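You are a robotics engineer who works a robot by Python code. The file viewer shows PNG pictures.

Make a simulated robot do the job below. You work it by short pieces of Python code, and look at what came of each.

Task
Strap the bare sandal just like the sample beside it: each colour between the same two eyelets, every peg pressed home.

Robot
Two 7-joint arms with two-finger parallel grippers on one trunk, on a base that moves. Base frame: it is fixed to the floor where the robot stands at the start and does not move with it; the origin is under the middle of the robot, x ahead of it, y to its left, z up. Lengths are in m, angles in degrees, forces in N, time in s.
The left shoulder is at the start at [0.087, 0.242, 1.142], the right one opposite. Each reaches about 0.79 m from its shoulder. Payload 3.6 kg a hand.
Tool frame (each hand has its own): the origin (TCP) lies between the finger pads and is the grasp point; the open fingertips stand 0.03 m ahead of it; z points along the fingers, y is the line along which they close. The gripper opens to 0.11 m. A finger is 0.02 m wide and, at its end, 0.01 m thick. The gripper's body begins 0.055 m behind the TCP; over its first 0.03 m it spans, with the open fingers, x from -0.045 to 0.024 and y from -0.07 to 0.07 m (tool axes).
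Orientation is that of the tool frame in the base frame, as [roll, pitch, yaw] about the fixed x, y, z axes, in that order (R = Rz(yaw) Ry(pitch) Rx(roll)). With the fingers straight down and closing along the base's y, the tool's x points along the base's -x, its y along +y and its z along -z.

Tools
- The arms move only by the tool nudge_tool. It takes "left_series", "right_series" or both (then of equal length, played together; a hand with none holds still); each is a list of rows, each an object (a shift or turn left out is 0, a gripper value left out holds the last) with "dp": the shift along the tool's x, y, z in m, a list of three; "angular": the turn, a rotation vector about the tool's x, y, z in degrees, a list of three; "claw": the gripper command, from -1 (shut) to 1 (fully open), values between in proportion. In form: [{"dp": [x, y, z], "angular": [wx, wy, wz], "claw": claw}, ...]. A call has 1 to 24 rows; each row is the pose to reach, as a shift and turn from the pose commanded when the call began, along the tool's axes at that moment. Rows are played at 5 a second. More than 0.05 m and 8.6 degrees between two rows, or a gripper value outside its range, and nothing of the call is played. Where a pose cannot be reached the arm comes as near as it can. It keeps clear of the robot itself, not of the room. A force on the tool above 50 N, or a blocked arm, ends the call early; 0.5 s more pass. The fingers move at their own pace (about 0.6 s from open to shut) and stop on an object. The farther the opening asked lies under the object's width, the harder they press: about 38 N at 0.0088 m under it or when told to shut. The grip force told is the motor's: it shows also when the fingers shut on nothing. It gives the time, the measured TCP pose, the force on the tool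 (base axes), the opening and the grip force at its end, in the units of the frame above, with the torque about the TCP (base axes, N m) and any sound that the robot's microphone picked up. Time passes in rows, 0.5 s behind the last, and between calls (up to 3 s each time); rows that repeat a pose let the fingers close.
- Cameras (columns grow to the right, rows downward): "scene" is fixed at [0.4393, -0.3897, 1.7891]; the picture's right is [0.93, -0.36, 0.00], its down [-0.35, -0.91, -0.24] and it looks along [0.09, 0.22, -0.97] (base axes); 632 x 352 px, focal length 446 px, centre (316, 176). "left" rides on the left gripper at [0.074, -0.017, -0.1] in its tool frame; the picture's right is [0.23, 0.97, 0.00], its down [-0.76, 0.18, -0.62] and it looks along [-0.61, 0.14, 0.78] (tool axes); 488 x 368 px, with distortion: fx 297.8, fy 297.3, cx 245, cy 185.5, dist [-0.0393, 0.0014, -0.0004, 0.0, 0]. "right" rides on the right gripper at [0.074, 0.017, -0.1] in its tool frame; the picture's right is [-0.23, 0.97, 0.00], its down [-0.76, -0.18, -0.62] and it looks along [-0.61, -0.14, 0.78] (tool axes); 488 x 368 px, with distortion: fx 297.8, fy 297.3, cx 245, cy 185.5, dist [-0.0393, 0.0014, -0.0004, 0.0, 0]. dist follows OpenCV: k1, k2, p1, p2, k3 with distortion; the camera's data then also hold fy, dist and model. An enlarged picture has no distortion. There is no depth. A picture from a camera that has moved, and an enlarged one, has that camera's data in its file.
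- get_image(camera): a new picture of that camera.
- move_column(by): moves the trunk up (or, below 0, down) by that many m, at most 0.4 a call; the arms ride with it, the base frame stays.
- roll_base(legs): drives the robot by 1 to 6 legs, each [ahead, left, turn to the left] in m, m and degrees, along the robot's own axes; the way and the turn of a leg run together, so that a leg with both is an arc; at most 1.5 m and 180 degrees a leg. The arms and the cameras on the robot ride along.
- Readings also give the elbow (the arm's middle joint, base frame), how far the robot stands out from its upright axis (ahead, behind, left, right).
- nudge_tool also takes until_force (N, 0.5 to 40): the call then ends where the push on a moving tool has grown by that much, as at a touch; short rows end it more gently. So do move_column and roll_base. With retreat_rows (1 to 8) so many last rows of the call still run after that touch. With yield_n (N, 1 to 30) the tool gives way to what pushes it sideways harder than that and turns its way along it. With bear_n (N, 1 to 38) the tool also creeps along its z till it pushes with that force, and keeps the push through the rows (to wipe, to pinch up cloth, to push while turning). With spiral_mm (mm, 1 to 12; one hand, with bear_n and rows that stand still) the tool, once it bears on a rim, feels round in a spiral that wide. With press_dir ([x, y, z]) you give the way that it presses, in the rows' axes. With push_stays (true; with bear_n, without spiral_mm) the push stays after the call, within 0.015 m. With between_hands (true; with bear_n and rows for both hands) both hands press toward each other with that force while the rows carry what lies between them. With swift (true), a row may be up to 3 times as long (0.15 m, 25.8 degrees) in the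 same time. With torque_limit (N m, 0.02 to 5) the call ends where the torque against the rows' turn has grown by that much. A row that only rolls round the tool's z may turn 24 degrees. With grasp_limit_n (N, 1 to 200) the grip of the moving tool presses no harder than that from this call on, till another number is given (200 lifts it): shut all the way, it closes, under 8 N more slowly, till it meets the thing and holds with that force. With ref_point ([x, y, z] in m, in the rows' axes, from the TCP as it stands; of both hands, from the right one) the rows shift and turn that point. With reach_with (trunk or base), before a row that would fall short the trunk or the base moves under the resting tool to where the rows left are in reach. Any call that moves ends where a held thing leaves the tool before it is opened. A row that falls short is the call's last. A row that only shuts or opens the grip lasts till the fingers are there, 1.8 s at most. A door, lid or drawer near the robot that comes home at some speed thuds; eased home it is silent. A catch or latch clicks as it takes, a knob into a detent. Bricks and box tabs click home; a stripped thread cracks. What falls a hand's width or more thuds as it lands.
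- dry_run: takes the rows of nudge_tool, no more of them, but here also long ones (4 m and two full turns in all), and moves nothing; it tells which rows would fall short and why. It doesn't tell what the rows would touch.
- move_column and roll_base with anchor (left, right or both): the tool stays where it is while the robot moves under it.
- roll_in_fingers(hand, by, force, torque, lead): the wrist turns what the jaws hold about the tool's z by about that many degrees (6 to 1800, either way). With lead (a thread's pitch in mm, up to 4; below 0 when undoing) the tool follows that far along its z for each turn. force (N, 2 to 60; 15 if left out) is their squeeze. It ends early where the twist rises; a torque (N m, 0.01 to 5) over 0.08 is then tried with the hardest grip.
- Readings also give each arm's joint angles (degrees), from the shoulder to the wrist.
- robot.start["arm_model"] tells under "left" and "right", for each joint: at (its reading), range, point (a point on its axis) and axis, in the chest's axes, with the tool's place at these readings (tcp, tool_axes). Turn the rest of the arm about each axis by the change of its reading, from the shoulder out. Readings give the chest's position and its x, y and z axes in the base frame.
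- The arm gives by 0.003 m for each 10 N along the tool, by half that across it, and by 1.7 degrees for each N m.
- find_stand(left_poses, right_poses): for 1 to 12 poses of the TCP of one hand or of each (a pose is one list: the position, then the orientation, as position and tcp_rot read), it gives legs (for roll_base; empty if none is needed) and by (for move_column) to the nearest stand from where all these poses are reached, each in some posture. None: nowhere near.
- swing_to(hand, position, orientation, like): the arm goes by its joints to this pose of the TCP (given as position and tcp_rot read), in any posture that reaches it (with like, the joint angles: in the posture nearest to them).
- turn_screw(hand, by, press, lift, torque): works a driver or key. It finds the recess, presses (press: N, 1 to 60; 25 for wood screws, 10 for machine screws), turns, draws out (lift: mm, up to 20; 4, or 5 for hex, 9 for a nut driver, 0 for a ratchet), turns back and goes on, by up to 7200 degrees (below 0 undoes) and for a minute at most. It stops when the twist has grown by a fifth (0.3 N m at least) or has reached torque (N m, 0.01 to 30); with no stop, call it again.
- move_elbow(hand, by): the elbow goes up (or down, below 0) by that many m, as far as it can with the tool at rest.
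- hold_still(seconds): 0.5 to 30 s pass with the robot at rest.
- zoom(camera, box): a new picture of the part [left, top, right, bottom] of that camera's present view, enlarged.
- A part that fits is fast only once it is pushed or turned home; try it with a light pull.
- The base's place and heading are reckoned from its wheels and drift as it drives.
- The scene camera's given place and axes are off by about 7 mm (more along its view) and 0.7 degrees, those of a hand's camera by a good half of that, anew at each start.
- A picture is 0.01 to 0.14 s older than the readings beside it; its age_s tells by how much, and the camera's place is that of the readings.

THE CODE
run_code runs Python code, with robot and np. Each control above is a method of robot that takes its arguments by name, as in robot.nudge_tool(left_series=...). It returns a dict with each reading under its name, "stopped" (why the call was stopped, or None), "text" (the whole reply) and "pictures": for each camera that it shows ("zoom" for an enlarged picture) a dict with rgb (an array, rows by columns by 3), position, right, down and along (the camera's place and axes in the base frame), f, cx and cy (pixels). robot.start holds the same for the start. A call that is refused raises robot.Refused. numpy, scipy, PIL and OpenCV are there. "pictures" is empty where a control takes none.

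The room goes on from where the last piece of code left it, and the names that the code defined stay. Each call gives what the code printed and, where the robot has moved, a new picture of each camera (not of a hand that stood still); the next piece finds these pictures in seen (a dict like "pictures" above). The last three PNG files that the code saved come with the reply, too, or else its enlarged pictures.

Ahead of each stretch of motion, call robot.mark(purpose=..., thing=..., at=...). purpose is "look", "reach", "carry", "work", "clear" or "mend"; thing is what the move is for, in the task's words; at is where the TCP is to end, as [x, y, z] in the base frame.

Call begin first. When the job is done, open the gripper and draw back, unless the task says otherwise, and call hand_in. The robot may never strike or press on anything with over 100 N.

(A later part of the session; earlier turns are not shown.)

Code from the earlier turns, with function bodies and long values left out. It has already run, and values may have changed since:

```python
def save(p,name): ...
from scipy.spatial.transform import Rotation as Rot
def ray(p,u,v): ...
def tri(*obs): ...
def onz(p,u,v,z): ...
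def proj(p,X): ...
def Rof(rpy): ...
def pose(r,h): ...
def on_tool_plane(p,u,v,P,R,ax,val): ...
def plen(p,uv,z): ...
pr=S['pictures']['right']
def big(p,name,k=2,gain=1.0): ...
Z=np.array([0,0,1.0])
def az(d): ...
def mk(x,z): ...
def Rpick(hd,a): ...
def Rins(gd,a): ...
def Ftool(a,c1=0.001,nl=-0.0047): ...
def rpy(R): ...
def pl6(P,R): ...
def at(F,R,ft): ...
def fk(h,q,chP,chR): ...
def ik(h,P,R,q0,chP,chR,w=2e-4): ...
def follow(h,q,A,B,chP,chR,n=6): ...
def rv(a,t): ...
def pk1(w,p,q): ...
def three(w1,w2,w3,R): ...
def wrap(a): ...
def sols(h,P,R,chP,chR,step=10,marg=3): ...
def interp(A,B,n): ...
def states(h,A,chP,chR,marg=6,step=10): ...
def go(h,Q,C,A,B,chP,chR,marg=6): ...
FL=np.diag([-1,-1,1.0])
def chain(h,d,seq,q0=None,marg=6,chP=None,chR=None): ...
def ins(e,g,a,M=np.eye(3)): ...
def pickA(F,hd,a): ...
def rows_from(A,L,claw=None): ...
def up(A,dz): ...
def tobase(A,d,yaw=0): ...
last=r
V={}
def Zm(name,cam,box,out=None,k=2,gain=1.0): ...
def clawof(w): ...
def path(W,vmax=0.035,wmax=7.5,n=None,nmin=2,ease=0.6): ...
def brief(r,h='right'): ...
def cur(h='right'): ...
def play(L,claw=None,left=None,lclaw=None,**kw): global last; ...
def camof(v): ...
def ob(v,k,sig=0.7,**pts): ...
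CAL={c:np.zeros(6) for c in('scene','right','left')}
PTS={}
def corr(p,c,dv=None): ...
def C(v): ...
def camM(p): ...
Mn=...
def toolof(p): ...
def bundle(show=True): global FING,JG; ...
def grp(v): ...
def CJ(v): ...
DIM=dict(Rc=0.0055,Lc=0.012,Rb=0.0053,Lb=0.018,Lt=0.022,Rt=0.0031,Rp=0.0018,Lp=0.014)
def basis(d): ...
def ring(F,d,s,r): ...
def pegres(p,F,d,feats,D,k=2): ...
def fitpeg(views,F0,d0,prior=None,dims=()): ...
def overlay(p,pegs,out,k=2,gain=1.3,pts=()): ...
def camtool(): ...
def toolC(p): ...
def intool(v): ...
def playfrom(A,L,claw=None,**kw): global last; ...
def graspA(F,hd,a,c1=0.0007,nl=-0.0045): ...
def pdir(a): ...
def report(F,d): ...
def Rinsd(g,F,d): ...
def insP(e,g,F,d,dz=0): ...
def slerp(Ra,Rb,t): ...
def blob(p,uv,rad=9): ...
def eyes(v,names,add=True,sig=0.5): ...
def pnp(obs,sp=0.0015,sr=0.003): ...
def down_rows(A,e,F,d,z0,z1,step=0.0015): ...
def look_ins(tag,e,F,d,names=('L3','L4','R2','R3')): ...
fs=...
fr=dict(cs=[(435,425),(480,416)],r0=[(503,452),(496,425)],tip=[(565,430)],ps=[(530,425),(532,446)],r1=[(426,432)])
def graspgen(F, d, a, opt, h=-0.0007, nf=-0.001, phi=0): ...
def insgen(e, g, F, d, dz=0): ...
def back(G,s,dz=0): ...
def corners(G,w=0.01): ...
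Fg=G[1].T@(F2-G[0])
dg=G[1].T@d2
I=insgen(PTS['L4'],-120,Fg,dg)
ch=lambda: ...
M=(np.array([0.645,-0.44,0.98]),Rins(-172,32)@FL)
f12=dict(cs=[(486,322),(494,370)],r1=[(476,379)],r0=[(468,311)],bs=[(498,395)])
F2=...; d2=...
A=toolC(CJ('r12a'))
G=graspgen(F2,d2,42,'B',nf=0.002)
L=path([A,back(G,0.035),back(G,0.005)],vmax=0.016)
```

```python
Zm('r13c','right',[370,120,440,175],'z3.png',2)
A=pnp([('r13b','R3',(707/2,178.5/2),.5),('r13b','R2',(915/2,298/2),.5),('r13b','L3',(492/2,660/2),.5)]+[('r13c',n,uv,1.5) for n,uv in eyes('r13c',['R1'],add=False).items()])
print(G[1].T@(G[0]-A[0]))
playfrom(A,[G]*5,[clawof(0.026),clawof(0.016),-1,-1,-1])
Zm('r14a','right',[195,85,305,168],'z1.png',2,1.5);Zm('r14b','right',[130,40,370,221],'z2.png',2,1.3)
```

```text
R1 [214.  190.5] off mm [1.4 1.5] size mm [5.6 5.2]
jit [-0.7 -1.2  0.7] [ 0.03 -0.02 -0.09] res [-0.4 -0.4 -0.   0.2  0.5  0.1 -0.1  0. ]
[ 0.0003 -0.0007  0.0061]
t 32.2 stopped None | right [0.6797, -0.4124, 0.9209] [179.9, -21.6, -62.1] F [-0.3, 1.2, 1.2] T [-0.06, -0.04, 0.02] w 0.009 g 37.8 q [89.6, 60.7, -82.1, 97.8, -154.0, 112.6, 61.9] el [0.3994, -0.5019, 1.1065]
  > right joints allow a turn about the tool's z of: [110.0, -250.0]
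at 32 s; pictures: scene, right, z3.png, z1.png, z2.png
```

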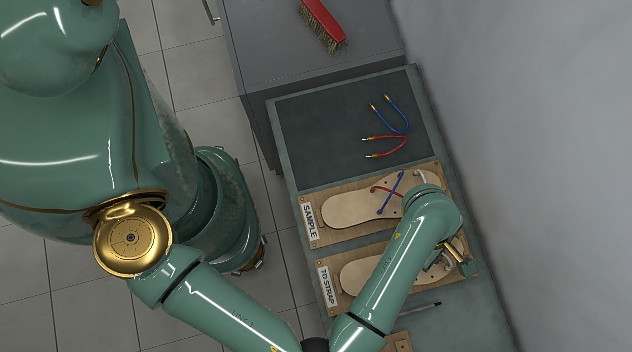

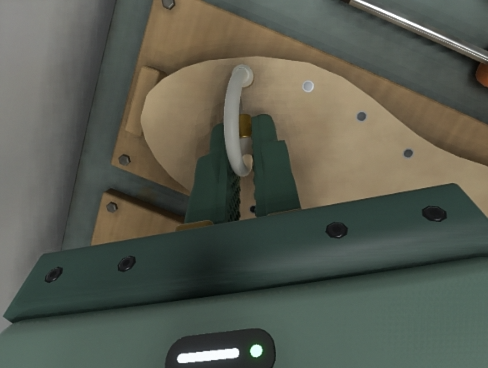

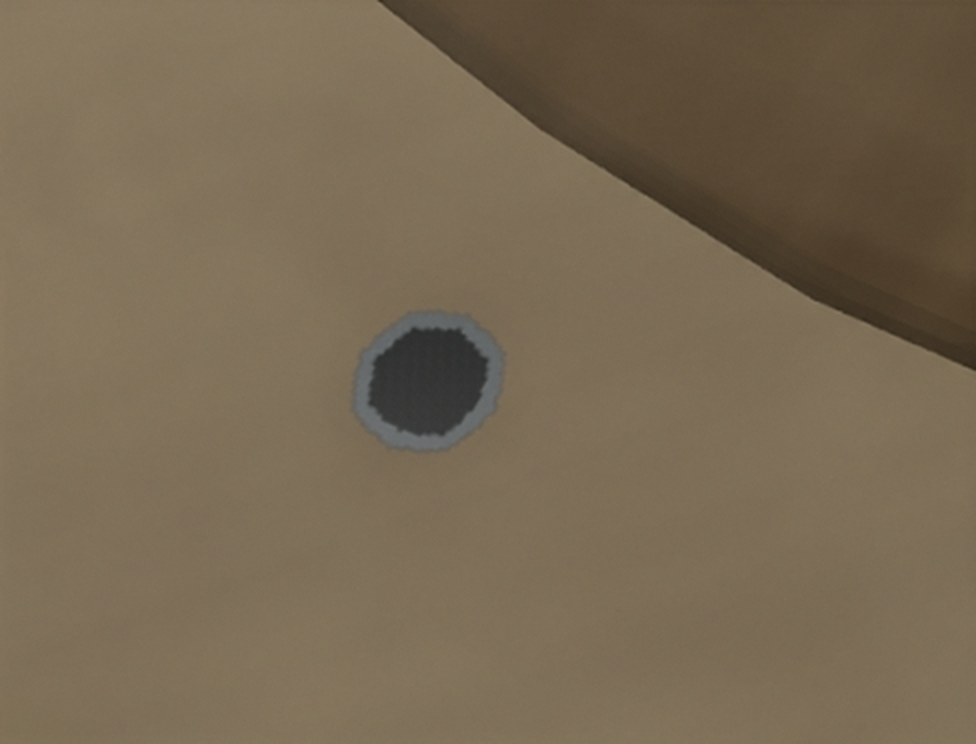

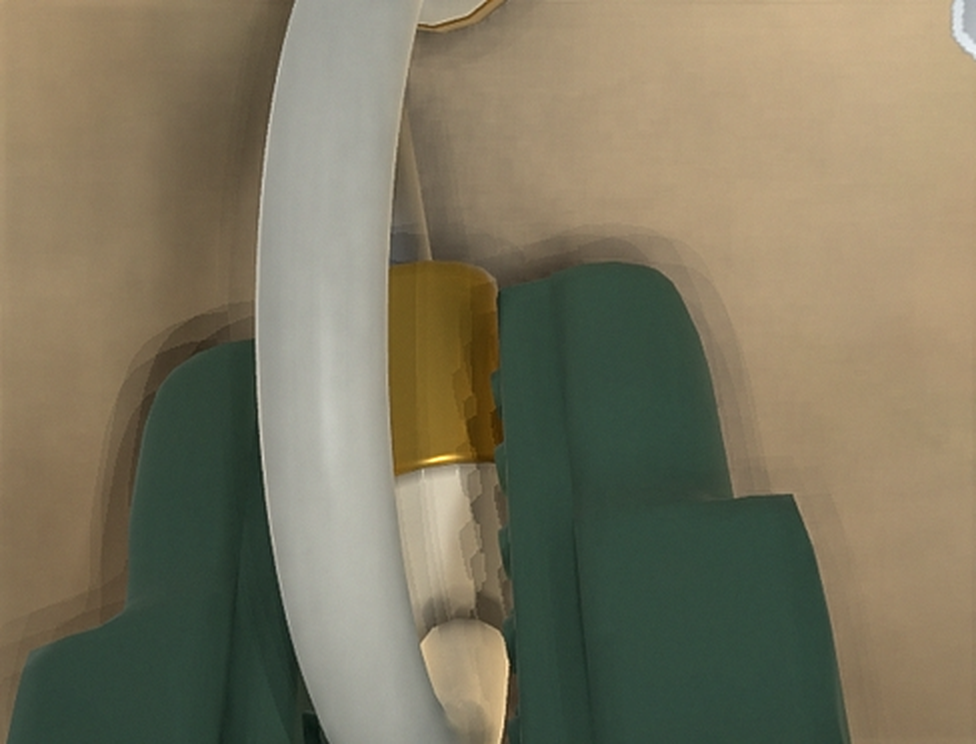

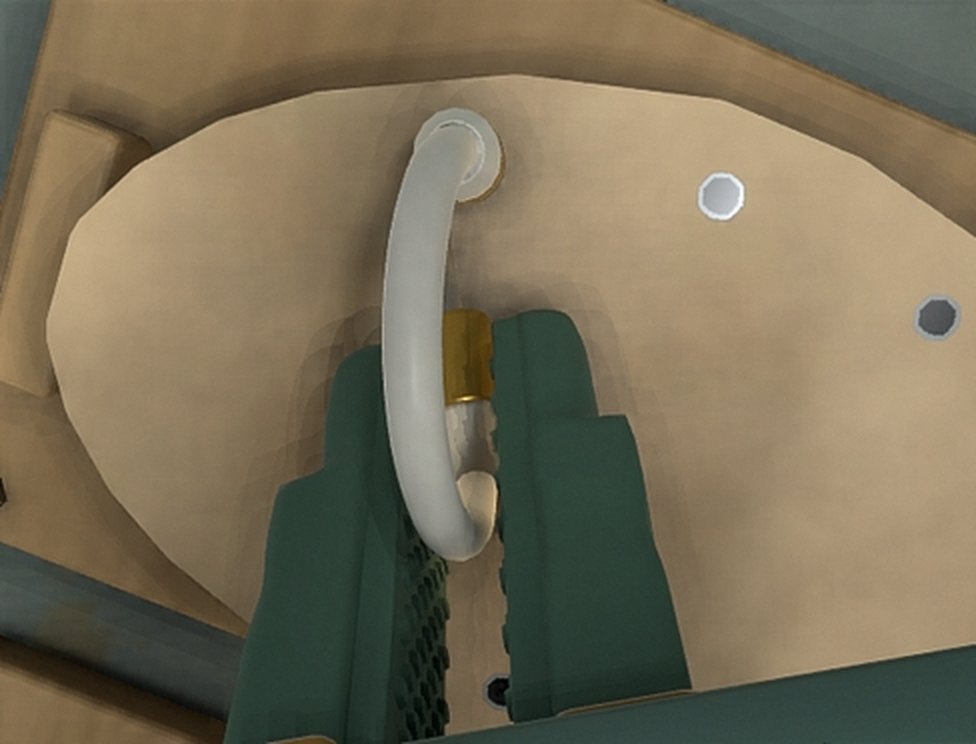

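```python
A=pnp([('r14b','R3',(721/2,196/2),.5),('r14b','R2',(937/2,317/2),.5),('r14b','L3',(501/2,692/2),1.0)])
Fh=A[1].T@(F2-A[0]);dh=A[1].T@d2;print(Fh,dh)
f14=dict(r0=[(440,261),(405,263),(480,271)],r1=[(440,465),(405,472),(480,463)],ps=[(424,200),(413,150)])
Fh,dh,_=fitpeg([(intool('r14a'),f14,1e-4)],Fh,dh,prior=lambda F,d,F0=Fh,d0=dh:np.r_[F[1]/0.0003,d[1]/0.01,(F-F0)[[0,2]]/0.0007,(d-d0)[[0,2]]/0.02])
def pegpath(A,F,d,tips,Rs,**kw):
    t=F+d*DIM['Lp'];W=[(A[0]+A[1]@t,A[1])]+list(zip(tips,Rs));return [(P-R@t,R) for P,R in path(W,**kw)]
I=insgen(PTS['L4'],-120,Fh,dh);tip0=A[0]+A[1]@(Fh+dh*DIM['Lp']);e=PTS['L4']
L=pegpath(A,Fh,dh,[tip0+[-0.002,0.004,0.007],(tip0+e)/2+0.011*Z,e+0.006*Z],[slerp(A[1],I[1],0.08),slerp(A[1],I[1],0.55),I[1]],vmax=0.012,wmax=7)
top=PTS['R4']+0.022*Z
print(len(L),[round(corners(X)[:,2].min()-e[2],3) for X in L],[round(np.linalg.norm(X[0]+X[1]@(Fh-dh*0.022)-top),3) for X in L])
print(robot.dry_run(right_series=rows_from(A,L))['text'])
robot.mark(purpose='carry',thing='white strap, second peg to the left toe eyelet',at=[float(x) for x in I[0]])
playfrom(A,L+[L[-1]])
Zm('r15b','right',[130,20,400,224],'z1.png',2,1.3);Zm('r15a','right',[200,70,290,138]);overlay(intool('r15a'),[(Fh,dh)],'z2.png',gain=1.4)
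Zm('l15a','left',[175,130,260,195],'z3.png',2,1.3)
```

```text
jit [-0.6  0.3 -0.7] [-0.02  0.   -0.06] res [-0.4 -0.5  0.1  0.4  0.7  0.3]
[0.009  0.0003 0.0314] [ 0.661  -0.004   0.7504]
F [0.0098 0.0002 0.0313] d [0.6689 0.0054 0.7433] az 0.5 el 48.0 sd mm [0.33 0.11 0.65] deg [1.  0.6] rms [0.09] {}
14 [np.float64(0.006), np.float64(0.01), np.float64(0.013), np.float64(0.016), np.float64(0.019), np.float64(0.021), np.float64(0.022), np.float64(0.023), np.float64(0.023), np.float64(0.023), np.float64(0.022), np.float64(0.021), np.float64(0.021), np.float64(0.02)] [np.float64(0.041), np.float64(0.043), np.float64(0.045), np.float64(0.047), np.float64(0.05), np.float64(0.052), np.float64(0.055), np.float64(0.057), np.float64(0.059), np.float64(0.061), np.float64(0.062), np.float64(0.063), np.float64(0.064), np.float64(0.065)]
every row is in reach
t 35.9 stopped None | right [0.6939, -0.4011, 0.9368] [-179.9, 42.1, -119.2] F [0.5, 0.1, 1.5] T [-0.01, 0.01, 0.02] w 0.009 g 37.8 q [61.7, 68.5, -46.6, 82.3, -92.9, 81.9, 98.5] el [0.3404, -0.5276, 1.0645]
  > right joints allow a turn about the tool's z of: [70.0, -270.0]
at 36 s; pictures: scene, right, z1.png, z2.png, z3.png
```

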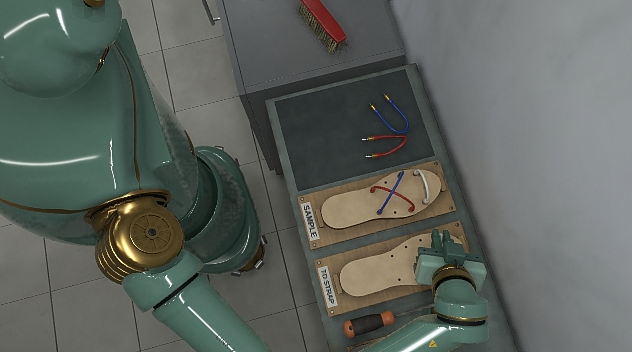

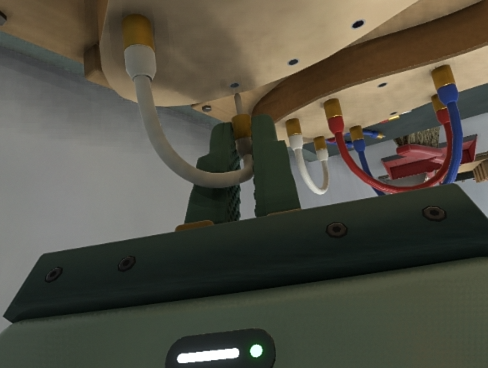

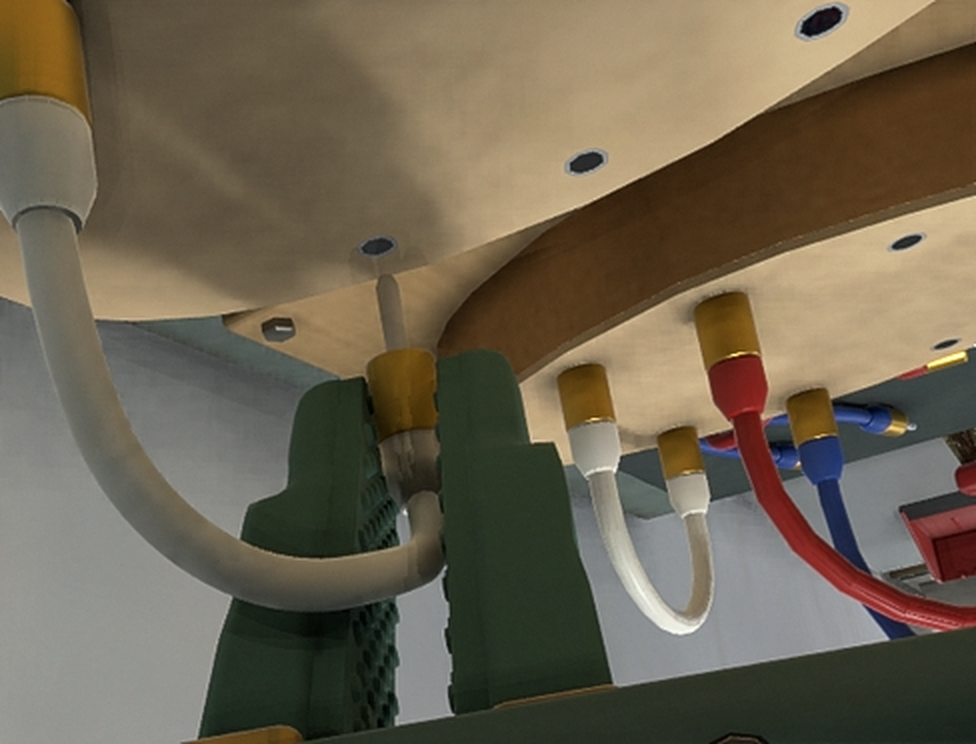

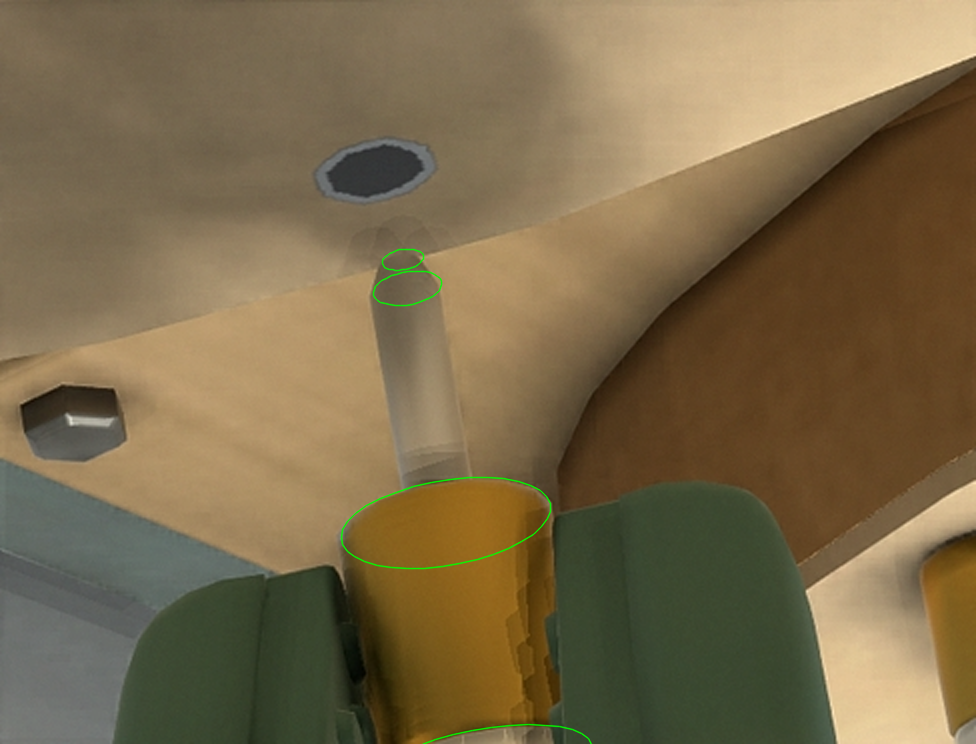

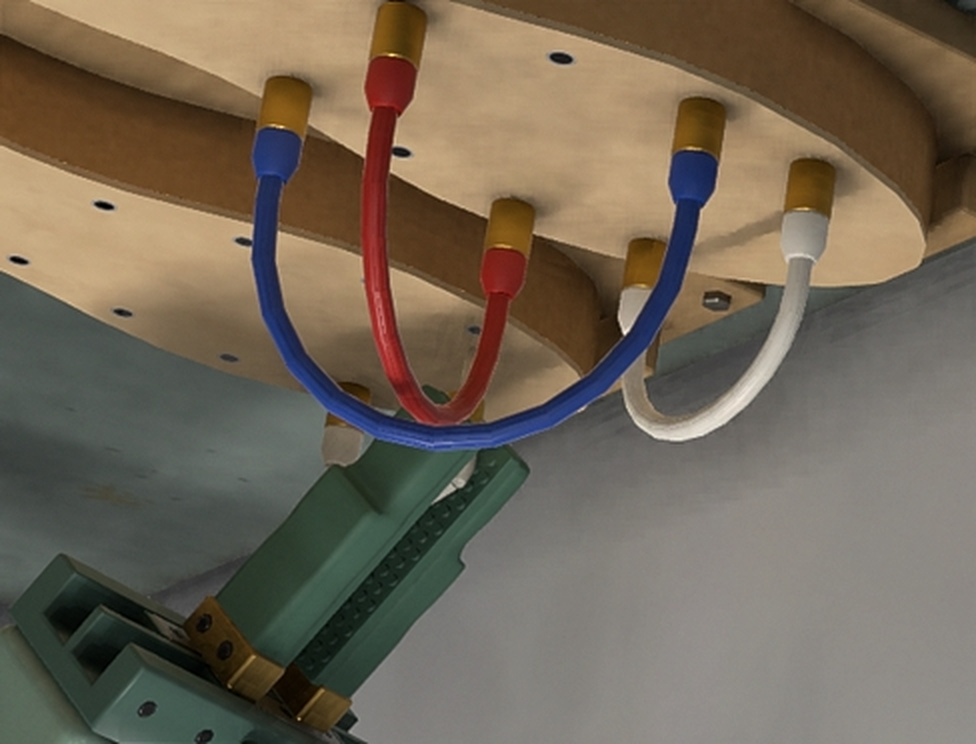

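```python
ob('r15b',2,0.5,L4=(378,246),L3=(586,161),L2=(822,21),sR2=(907,242),sL2=(946,345));ob('r15b',2,1.0,bL=(278,330));ob('r15a',2,1.0,L4=(376,170))
eyes('l15a',['L1','R1','R2','R3','L4','sL2'],sig=0.6)
bundle(False);print(CAL['right']*1e3,PTS['L4'],JG['r15']*1e3)
A=toolC(CJ('r15a'));tip=A[0]+A[1]@(Fh+dh*DIM['Lp']);print('tip',tip-PTS['L4'],A[1]@dh)
Zm('l15b','left',[195,140,240,174]);p=corr(C('l15b'),JG['l15']);big(p,'z2.png',2,1.3);overlay(p,[(A[0]+A[1]@Fh,A[1]@dh)],'z1.png',gain=1.3,pts=[PTS['L4']])
```

```text
L1 [ 52.3 102.9] off mm [0.5 1.6] size mm [4.8 1.9]
R2 [ 61.6 156.5] off mm [0.7 1.7] size mm [4.6 1.5]
R3 [114.4 179. ] off mm [0.5 1.5] size mm [4.7 2.1]
L4 [237.3 165.1] off mm [-0.1  1.3] size mm [3. 2.]
sL2 [280.5  29.1] off mm [-0.1  1.5] size mm [4.6 2.5]
[-0.6496  5.447  -7.201   3.7909  3.8956  7.7138] [ 0.7005 -0.3885  0.8872] [-0.5941  0.1933 -0.3637  0.6246 -0.42   -0.1365]
tip [-0.0005  0.0001  0.0048] [-0.004   0.0052 -1.    ]
at 36 s; pictures: z2.png, z1.png
```

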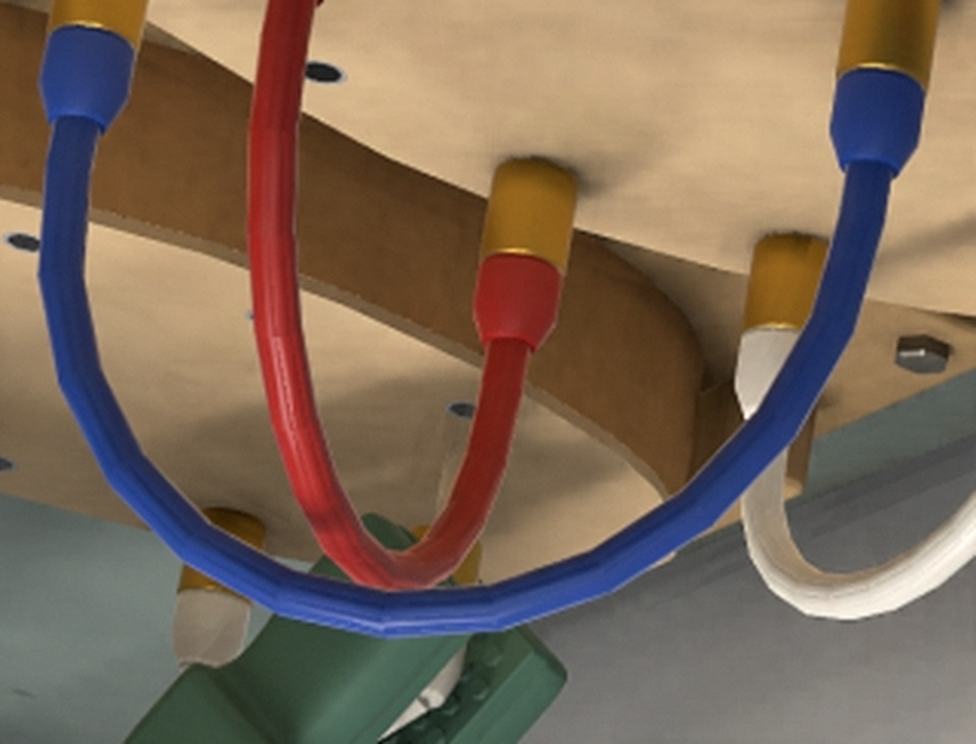

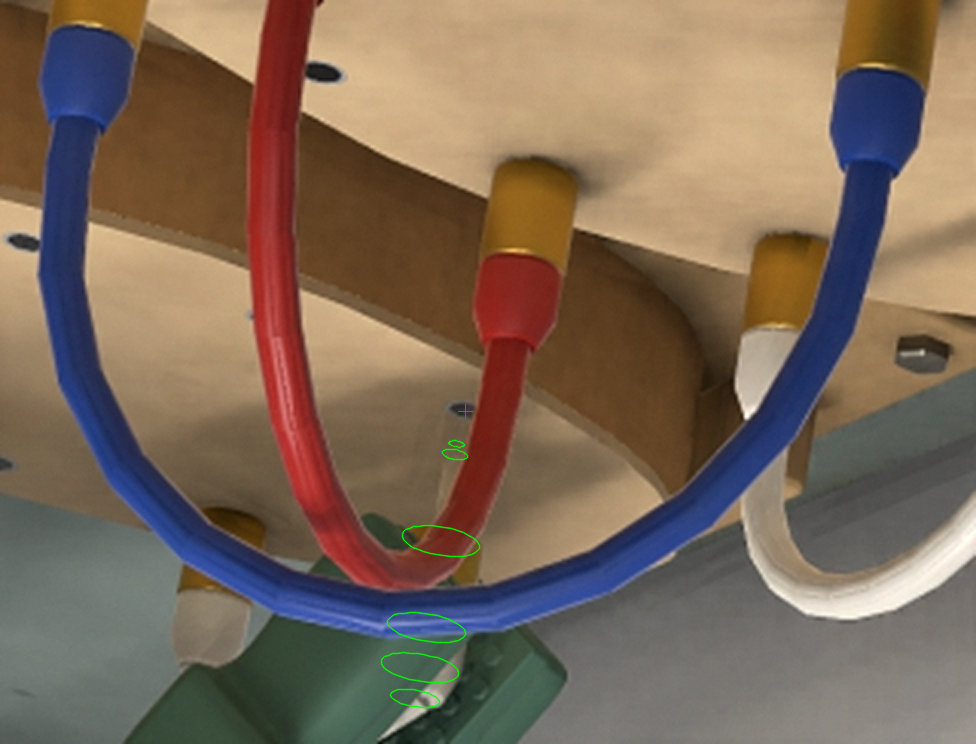

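```python
robot.mark(purpose='work',thing='white strap, press second peg into the left toe eyelet',at=[float(x) for x in I[0]])
off=np.array([0.0001,-0.0003,0]);L=[(A[0]+off-z*Z,A[1]) for z in [0.002,0.0035,0.005,0.0063,0.0076,0.009,0.0105,0.012,0.0135,0.015]]
z0=last['right_position'][2];playfrom(A,L,until_force=6);print('sank',z0-last['right_position'][2])
Zm('r16a','right',[200,70,290,138]);overlay(intool('r16a'),[(Fh,dh)],'z1.png',gain=1.4)
```

```text
t 38.3 stopped None | right [0.6939, -0.4022, 0.9243] [-179.8, 42.3, -119.2] F [1.4, 1.8, 4.5] T [0.06, -0.17, -0.08] w 0.009 g 38.1 q [60.1, 68.1, -46.6, 81.7, -92.1, 80.2, 97.6] el [0.3416, -0.5223, 1.0625]
  > right joints allow a turn about the tool's z of: [70.0, -270.0]
sank 0.012499999999999956
at 38 s; pictures: scene, right, z1.png
```

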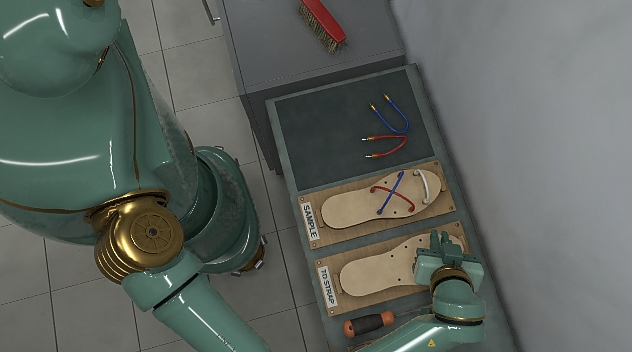

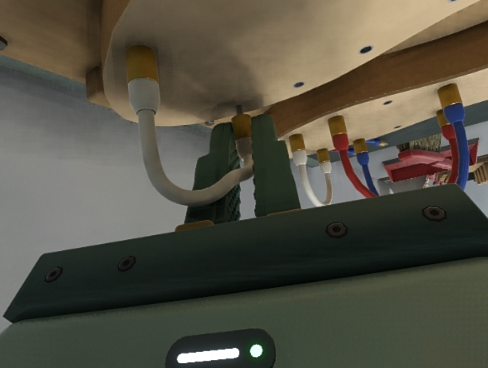

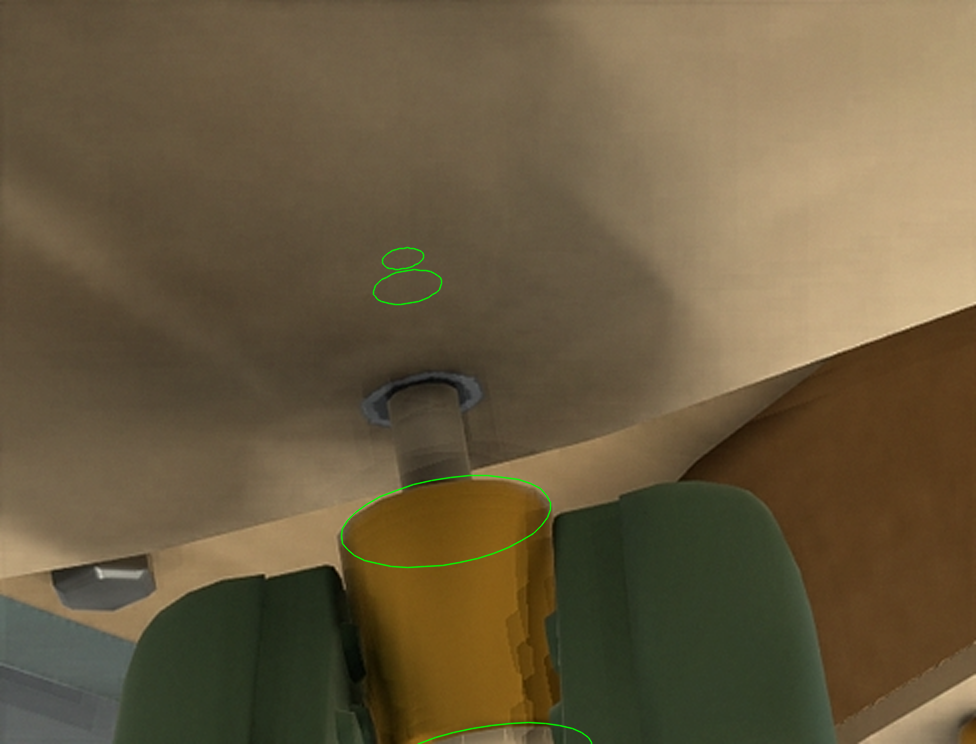

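```python
A=toolC(C('r16a'));off=np.array([0.0002,0.0003,0]);L=[(A[0]+off-z*Z,A[1]) for z in np.arange(0.0012,0.0097,0.0012)]
z0=last['right_position'][2];playfrom(A,L,until_force=18);print('sank',z0-last['right_position'][2])
Zm('r17a','right',[200,70,290,138]);overlay(intool('r17a'),[(Fh,dh)],'z1.png',gain=1.8)
```

```text
t 40.4 stopped None | right [0.6932, -0.4022, 0.9167] [-179.4, 42.5, -119.0] F [1.1, 0.5, 12.0] T [0.07, -0.12, -0.04] w 0.009 g 38.2 q [59.0, 67.9, -46.4, 81.4, -91.6, 79.0, 97.2] el [0.337, -0.524, 1.0572]
  > right joints allow a turn about the tool's z of: [70.0, -270.0]
  > heard: snap
sank 0.007600000000000051
at 40 s; pictures: scene, right, z1.png
```

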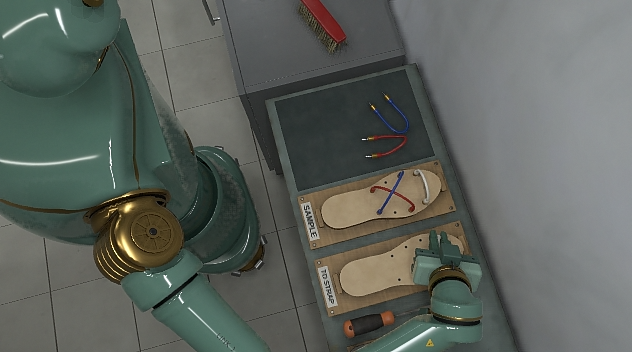

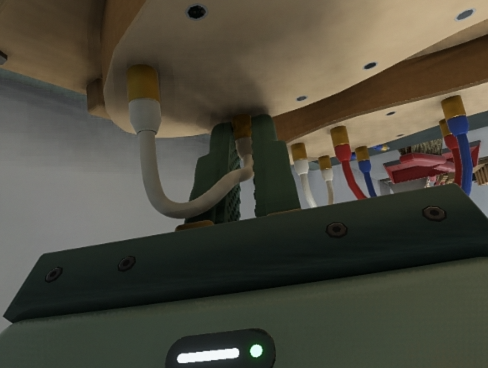

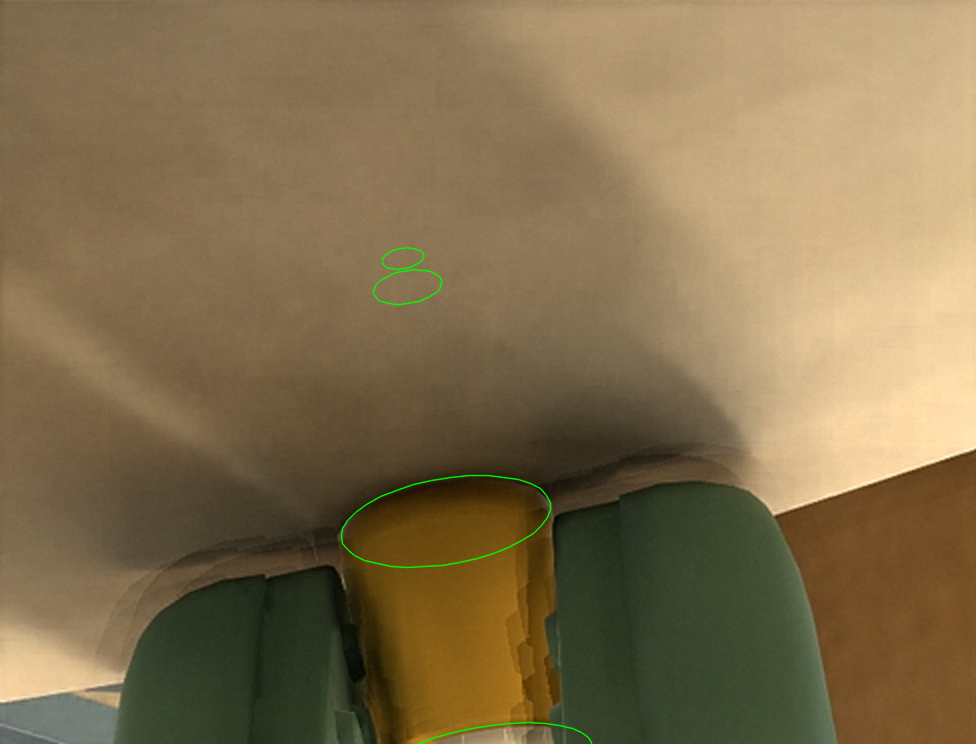

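```python
nW=np.array([0.993,-0.12,0]);nW/=np.linalg.norm(nW)
for v,uv in (('l6a',(255/2,630/2)),('l6a',(238/2,735/2)),('l11b',(742/2,420/2)),('l11b',(690/2,700/2))):
    o,dd=ray(C(v),*uv);nS=np.array([0.12,0.993,0]);t=((np.array([0.42,-0.8175,0])-o)@nS)/(dd@nS);X=o+t*dd;print(X,'wall',X@nW)
print('table edge',[onz(C('r8b'),*uv,0.849)@nW for uv in((100,13),(400,9))])
def body(G,w=0.024):
    P,R=G;pts={}
    def box(x,y,z): return np.array([[a,b,c] for a in x for b in y for c in z])
    pts['fing']=box((-.01,.01),(-w/2-.011,w/2+.011),(.031,));pts['rail']=box((-.025,.025),(-.048,.048),(-.051,-.085));pts['box']=box((-.046,),(-.022,.022),(-.072,-.14))
    c=np.array([0.074,0.017,-0.1086]);pts['cam']=np.array([c+Mn@np.array([a,b,k]) for a in(-.016,.016) for b in(-.016,.016) for k in(0.004,-.03)])
    u=np.random.RandomState(0).randn(300,3);pts['wrist']=np.array([0,0,-.19])+0.058*u/np.linalg.norm(u,axis=1)[:,None]
    return {k:P+v@R.T for k,v in pts.items()}
dB=az(167);FB=PTS['rB']-0.0133*dB;print(FB)
for a in(58,62,66):
    G=graspA(FB,167,a);I=insP(PTS['R3'],-150,G[1].T@(FB-G[0]),G[1].T@dB)
    print(a,{k:round((v@nW).max(),3) for k,v in body(G).items()},{k:round(v[:,2].min()-0.887,3) for k,v in body(I).items()})
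```

```text
[ 0.7532 -0.8578  0.8784] wall 0.8506897496207684
[ 0.7547 -0.858   0.9183] wall 0.8522148622467939
[ 0.7537 -0.8578  0.8507] wall 0.8511370577174464
[ 0.7559 -0.8581  1.0139] wall 0.8533500320376517
table edge [np.float64(0.8366235947086882), np.float64(0.8377860142034039)]
[ 0.6539 -0.1773  0.8571]
58 {'fing': np.float64(0.69), 'rail': np.float64(0.766), 'box': np.float64(0.733), 'cam': np.float64(0.85), 'wrist': np.float64(0.853)} {'fing': np.float64(0.0), 'rail': np.float64(0.031), 'box': np.float64(0.024), 'cam': np.float64(0.134), 'wrist': np.float64(0.068)}
62 {'fing': np.float64(0.691), 'rail': np.float64(0.761), 'box': np.float64(0.721), 'cam': np.float64(0.845), 'wrist': np.float64(0.841)} {'fing': np.float64(0.0), 'rail': np.float64(0.026), 'box': np.float64(0.017), 'cam': np.float64(0.127), 'wrist': np.float64(0.056)}
66 {'fing': np.float64(0.691), 'rail': np.float64(0.755), 'box': np.float64(0.71), 'cam': np.float64(0.839), 'wrist': np.float64(0.827)} {'fing': np.float64(0.0), 'rail': np.float64(0.02), 'box': np.float64(0.009), 'cam': np.float64(0.12), 'wrist': np.float64(0.042)}
at 40 s; pictures: none, as the robot has not moved
```

```python
print('plate',[onz(C('l11b'),u/2,v/2,0.857) for u,v in((600,225),(537,274))],[onz(C('r1'),u,v,0.857) for u,v in((0,97),(20,95),(60,165),(30,170))])
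print('shoe edge r1',[onz(C('r1'),u,v,z) for u,v,z in((18,190,0.95),(28,235,0.98),(38,250,1.02))],'r0',[onz(pr,u,v,z) for u,v,z in((67,215,0.93),(55,243,1.0))])
Gr=graspA(FB,167,66);Fr=Gr[1].T@(FB-Gr[0]);dr=Gr[1].T@dB;Ir=insP(PTS['R3'],-152,Fr,dr)
A=toolC(C('r17a'))
U=(A[0]-0.03*A[1][:,2]+0.06*Z,A[1]);pre=(Gr[0]+[-0.015,0,0.07],Gr[1])
Mid=(np.array([0.655,-0.30,1.04]),slerp(A[1],Gr[1],0.55))
L=path([A,back(A,0.025,0.015),U,Mid,pre],wmax=8.3);print(len(L),np.degrees(Rot.from_matrix(A[1].T@Gr[1]).magnitude()))
print([round(max((v@nW).max() for v in body(X).values()),3) for X in L]);print([round(min(v[:,2].min() for v in body(X).values()),3) for X in L])
print(robot.dry_run(right_series=rows_from(A,L[1::2]+[pre,Gr]+interp(up(Gr,0.13),up(Ir,0.12),6)+[Ir]))['text'])
chain('right',None,[('U',U),('Mid',Mid),('pre',pre),('G',Gr),('up',up(Gr,0.13)),('I',Ir)],marg=3,**ch())
```

```text
plate [array([ 0.6004, -0.607 ,  0.857 ]), array([ 0.5946, -0.6951,  0.857 ])] [array([ 0.468 , -0.6273,  0.857 ]), array([ 0.4732, -0.5948,  0.857 ]), array([ 0.6008, -0.6113,  0.857 ]), array([ 0.5971, -0.6714,  0.857 ])]
shoe edge r1 [array([ 0.5798, -0.6183,  0.95  ]), array([ 0.6436, -0.6309,  0.98  ]), array([ 0.6409, -0.5857,  1.02  ])] r0 [array([ 0.5207, -0.5893,  0.93  ]), array([ 0.5133, -0.5671,  1.    ])]
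27 107.36510066575447
[np.float64(0.772), np.float64(0.77), np.float64(0.768), np.float64(0.767), np.float64(0.767), np.float64(0.766), np.float64(0.765), np.float64(0.763), np.float64(0.761), np.float64(0.758), np.float64(0.754), np.float64(0.762), np.float64(0.771), np.float64(0.779), np.float64(0.786), np.float64(0.792), np.float64(0.798), np.float64(0.802), np.float64(0.806), np.float64(0.808), np.float64(0.81), np.float64(0.814), np.float64(0.818), np.float64(0.82), np.float64(0.822), np.float64(0.823), np.float64(0.824)]
[np.float64(0.894), np.float64(0.905), np.float64(0.918), np.float64(0.935), np.float64(0.956), np.float64(0.969), np.float64(0.976), np.float64(0.982), np.float64(0.988), np.float64(0.993), np.float64(0.997), np.float64(1.001), np.float64(1.003), np.float64(1.005), np.float64(1.006), np.float64(1.007), np.float64(1.005), np.float64(1.0), np.float64(0.993), np.float64(0.985), np.float64(0.975), np.float64(0.965), np.float64(0.954), np.float64(0.944), np.float64(0.936), np.float64(0.928), np.float64(0.922)]
every row is in reach
    U 8 20 [ 66.  71. -42.  83. -96.  92.  97.]
    Mid 7 99 [  99.   56.  -75.   80. -104.  124.   47.]
    pre 7 149 [  97.   31.  -84.   75. -123.  134.   10.]
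    G 8 165 [  88.   27.  -80.   67. -130.  129.    7.]
    up 7 189 [ 104.   28.  -84.   68. -127.  144.    1.]
    I 3 440 [ -8.  56.  22. 100. -90.  50. -63.]
at 40 s; pictures: scene
```

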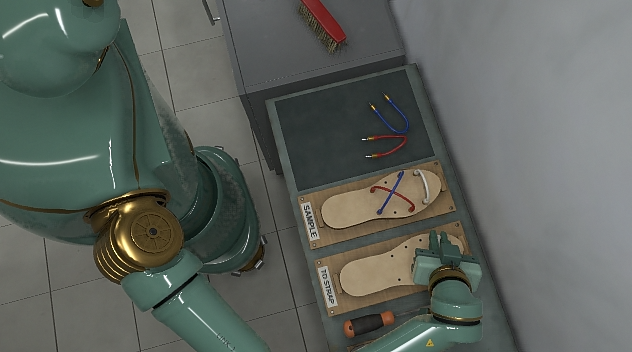

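```python
robot.mark(purpose='clear',thing='white strap',at=[float(x) for x in U[0]])
L=[up(A,0.002),up(A,0.003)]+path([up(A,0.003),back(A,0.02,0.018),U],vmax=0.02,ease=0.3)
playfrom(A,L,[clawof(0.018),clawof(0.022)]+[clawof(0.028)]*(len(L)-2))
Zm('r18b','right',[60,0,340,150],'z1.png',2,1.4)
robot.mark(purpose='reach',thing='red strap, first peg',at=[float(x) for x in Gr[0]])
A=toolC(C('r18b'));L=path([A,Mid,pre],wmax=8.3);print(len(L));playfrom(A,L+[L[-1]])
Zm('l19a','left',[95,135,205,225],'z2.png',2,1.4)
Zm('s19a','scene',[385,215,480,285],'z3.png',2,1.1)
```

```text
t 42.2 stopped None | right [0.6823, -0.419, 0.9948] [-179.8, 42.1, -119.4] F [0.3, 0.2, 0.1] T [0.04, -0.03, -0.03] w 0.0277 g 0.1 q [67.5, 71.8, -45.4, 83.2, -94.2, 90.2, 98.1] el [0.3305, -0.5323, 1.0894]
  > right joints allow a turn about the tool's z of: [70.0, -270.0]
17
t 46.3 stopped None | right [0.6605, -0.1813, 0.9544] [-179.8, 24.2, -12.8] F [0.0, 0.6, 0.1] T [-0.03, 0.01, 0.0] w 0.0277 g 0.0 q [98.6, 30.8, -87.0, 74.5, -119.4, 130.8, 11.8] el [0.5085, -0.376, 1.1242]
  > right joints allow a turn about the tool's z of: [180.0, -180.0]
at 46 s; pictures: scene, right, z1.png, z2.png, z3.png
```

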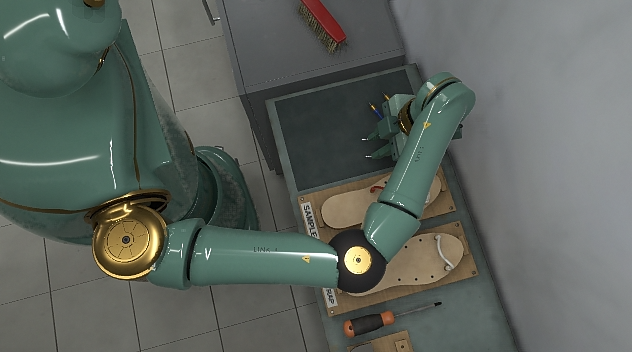

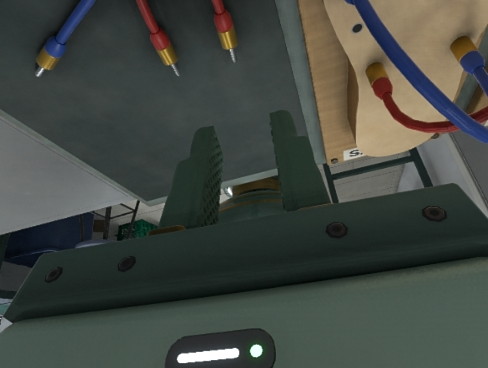

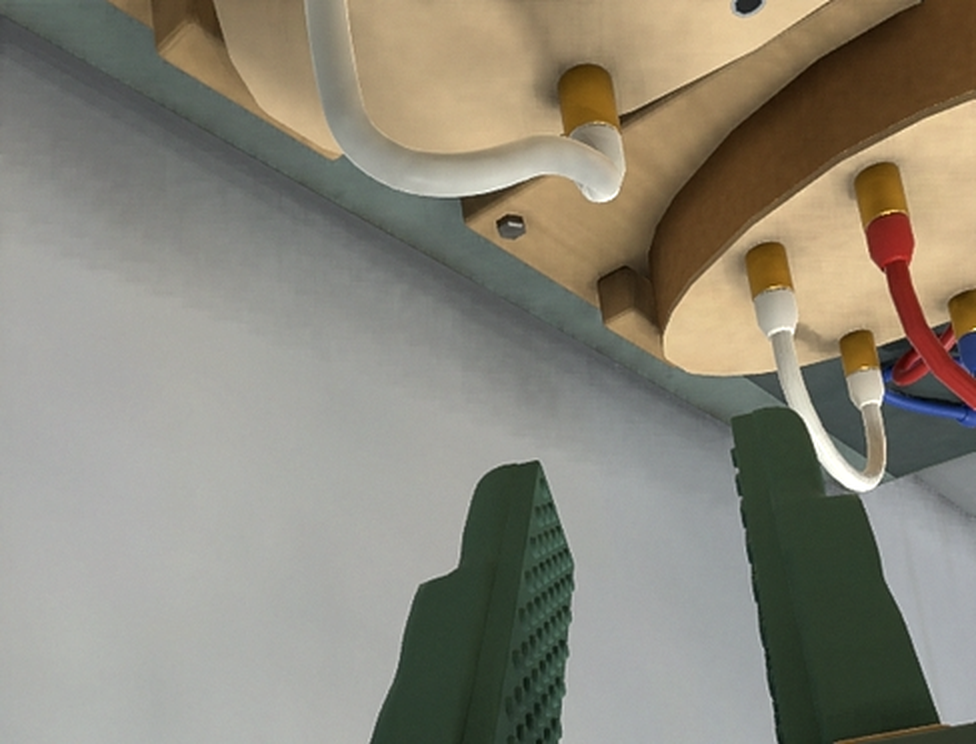

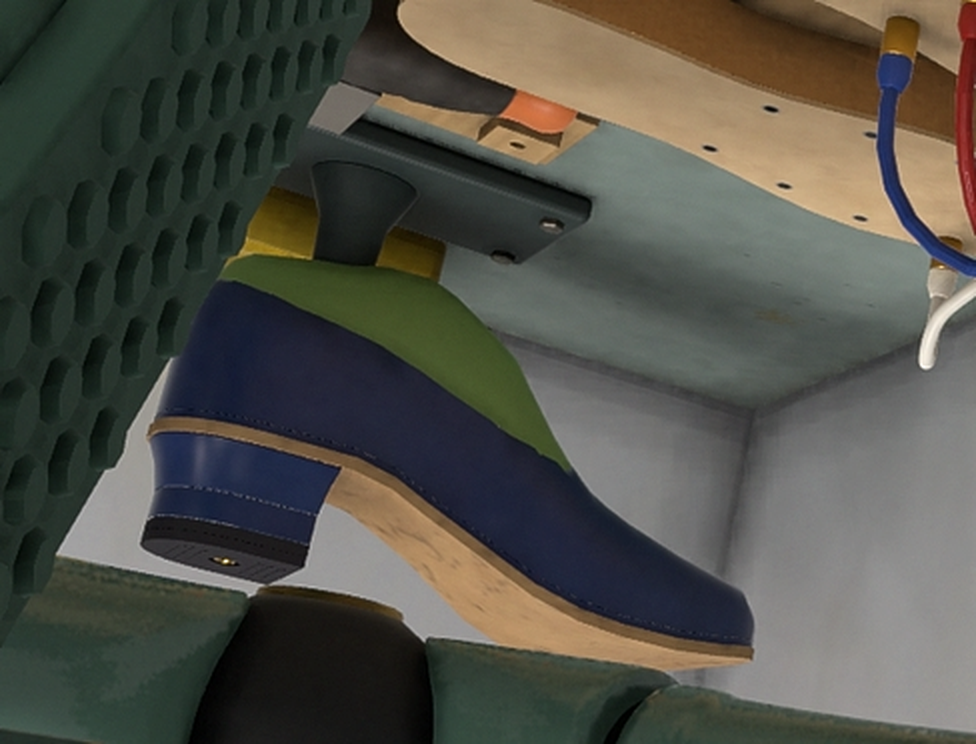

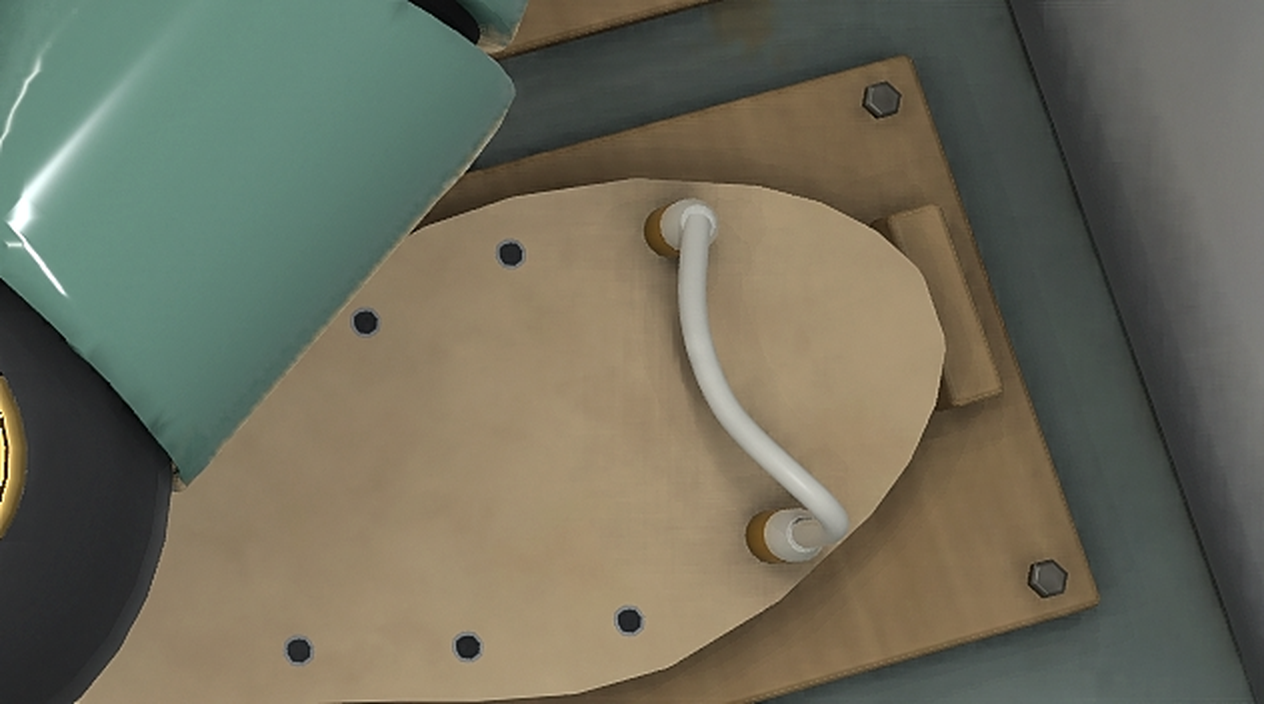

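```python
V['r19']=robot.get_image(camera='right')['pictures']['right']
nail,res=tri((C('l19a'),223/2,561/2),(corr(pr,CAL['right']),5,254));print('nail',nail,res)
def onplane(p,u,v,X,n):
    o,dd=ray(p,u,v);return o+dd*((X-o)@n)/(dd@n)
nS=np.array([0.12,0.993,0])
for uv in((150,430),(140,545),(305,560),(340,465),(560,600),(750,650),(570,470),(230,265),(440,285),(350,255)): print(uv,onplane(C('l19a'),uv[0]/2,uv[1]/2,nail,nS))
print('post foot',onz(C('l19a'),363/2,190/2,0.86))
Zm('r19a','right',[145,5,255,88],'z1.png',2,1.3);Zm('r19b','right',[25,25,107,87],'z2.png',2,1.3);Zm('r19c','right',[330,5,412,67],'z3.png',2,1.3)
```

```text
nail [ 0.5022 -0.6355  1.0202] [0.0002, 0.0002]
(150, 430) [ 0.4656 -0.6311  0.9793]
(140, 545) [ 0.473  -0.6319  1.0217]
(305, 560) [ 0.5303 -0.6389  1.0121]
(340, 465) [ 0.5341 -0.6393  0.9729]
(560, 600) [ 0.6299 -0.6509  1.0024]
(750, 650) [ 0.7143 -0.6611  1.0028]
(570, 470) [ 0.6222 -0.65    0.9492]
(230, 265) [ 0.4769 -0.6324  0.9091]
(440, 285) [ 0.5543 -0.6418  0.8907]
(350, 255) [ 0.5181 -0.6374  0.8904]
post foot [ 0.5175 -0.6453  0.86  ]
at 46 s; pictures: z1.png, z2.png, z3.png
```

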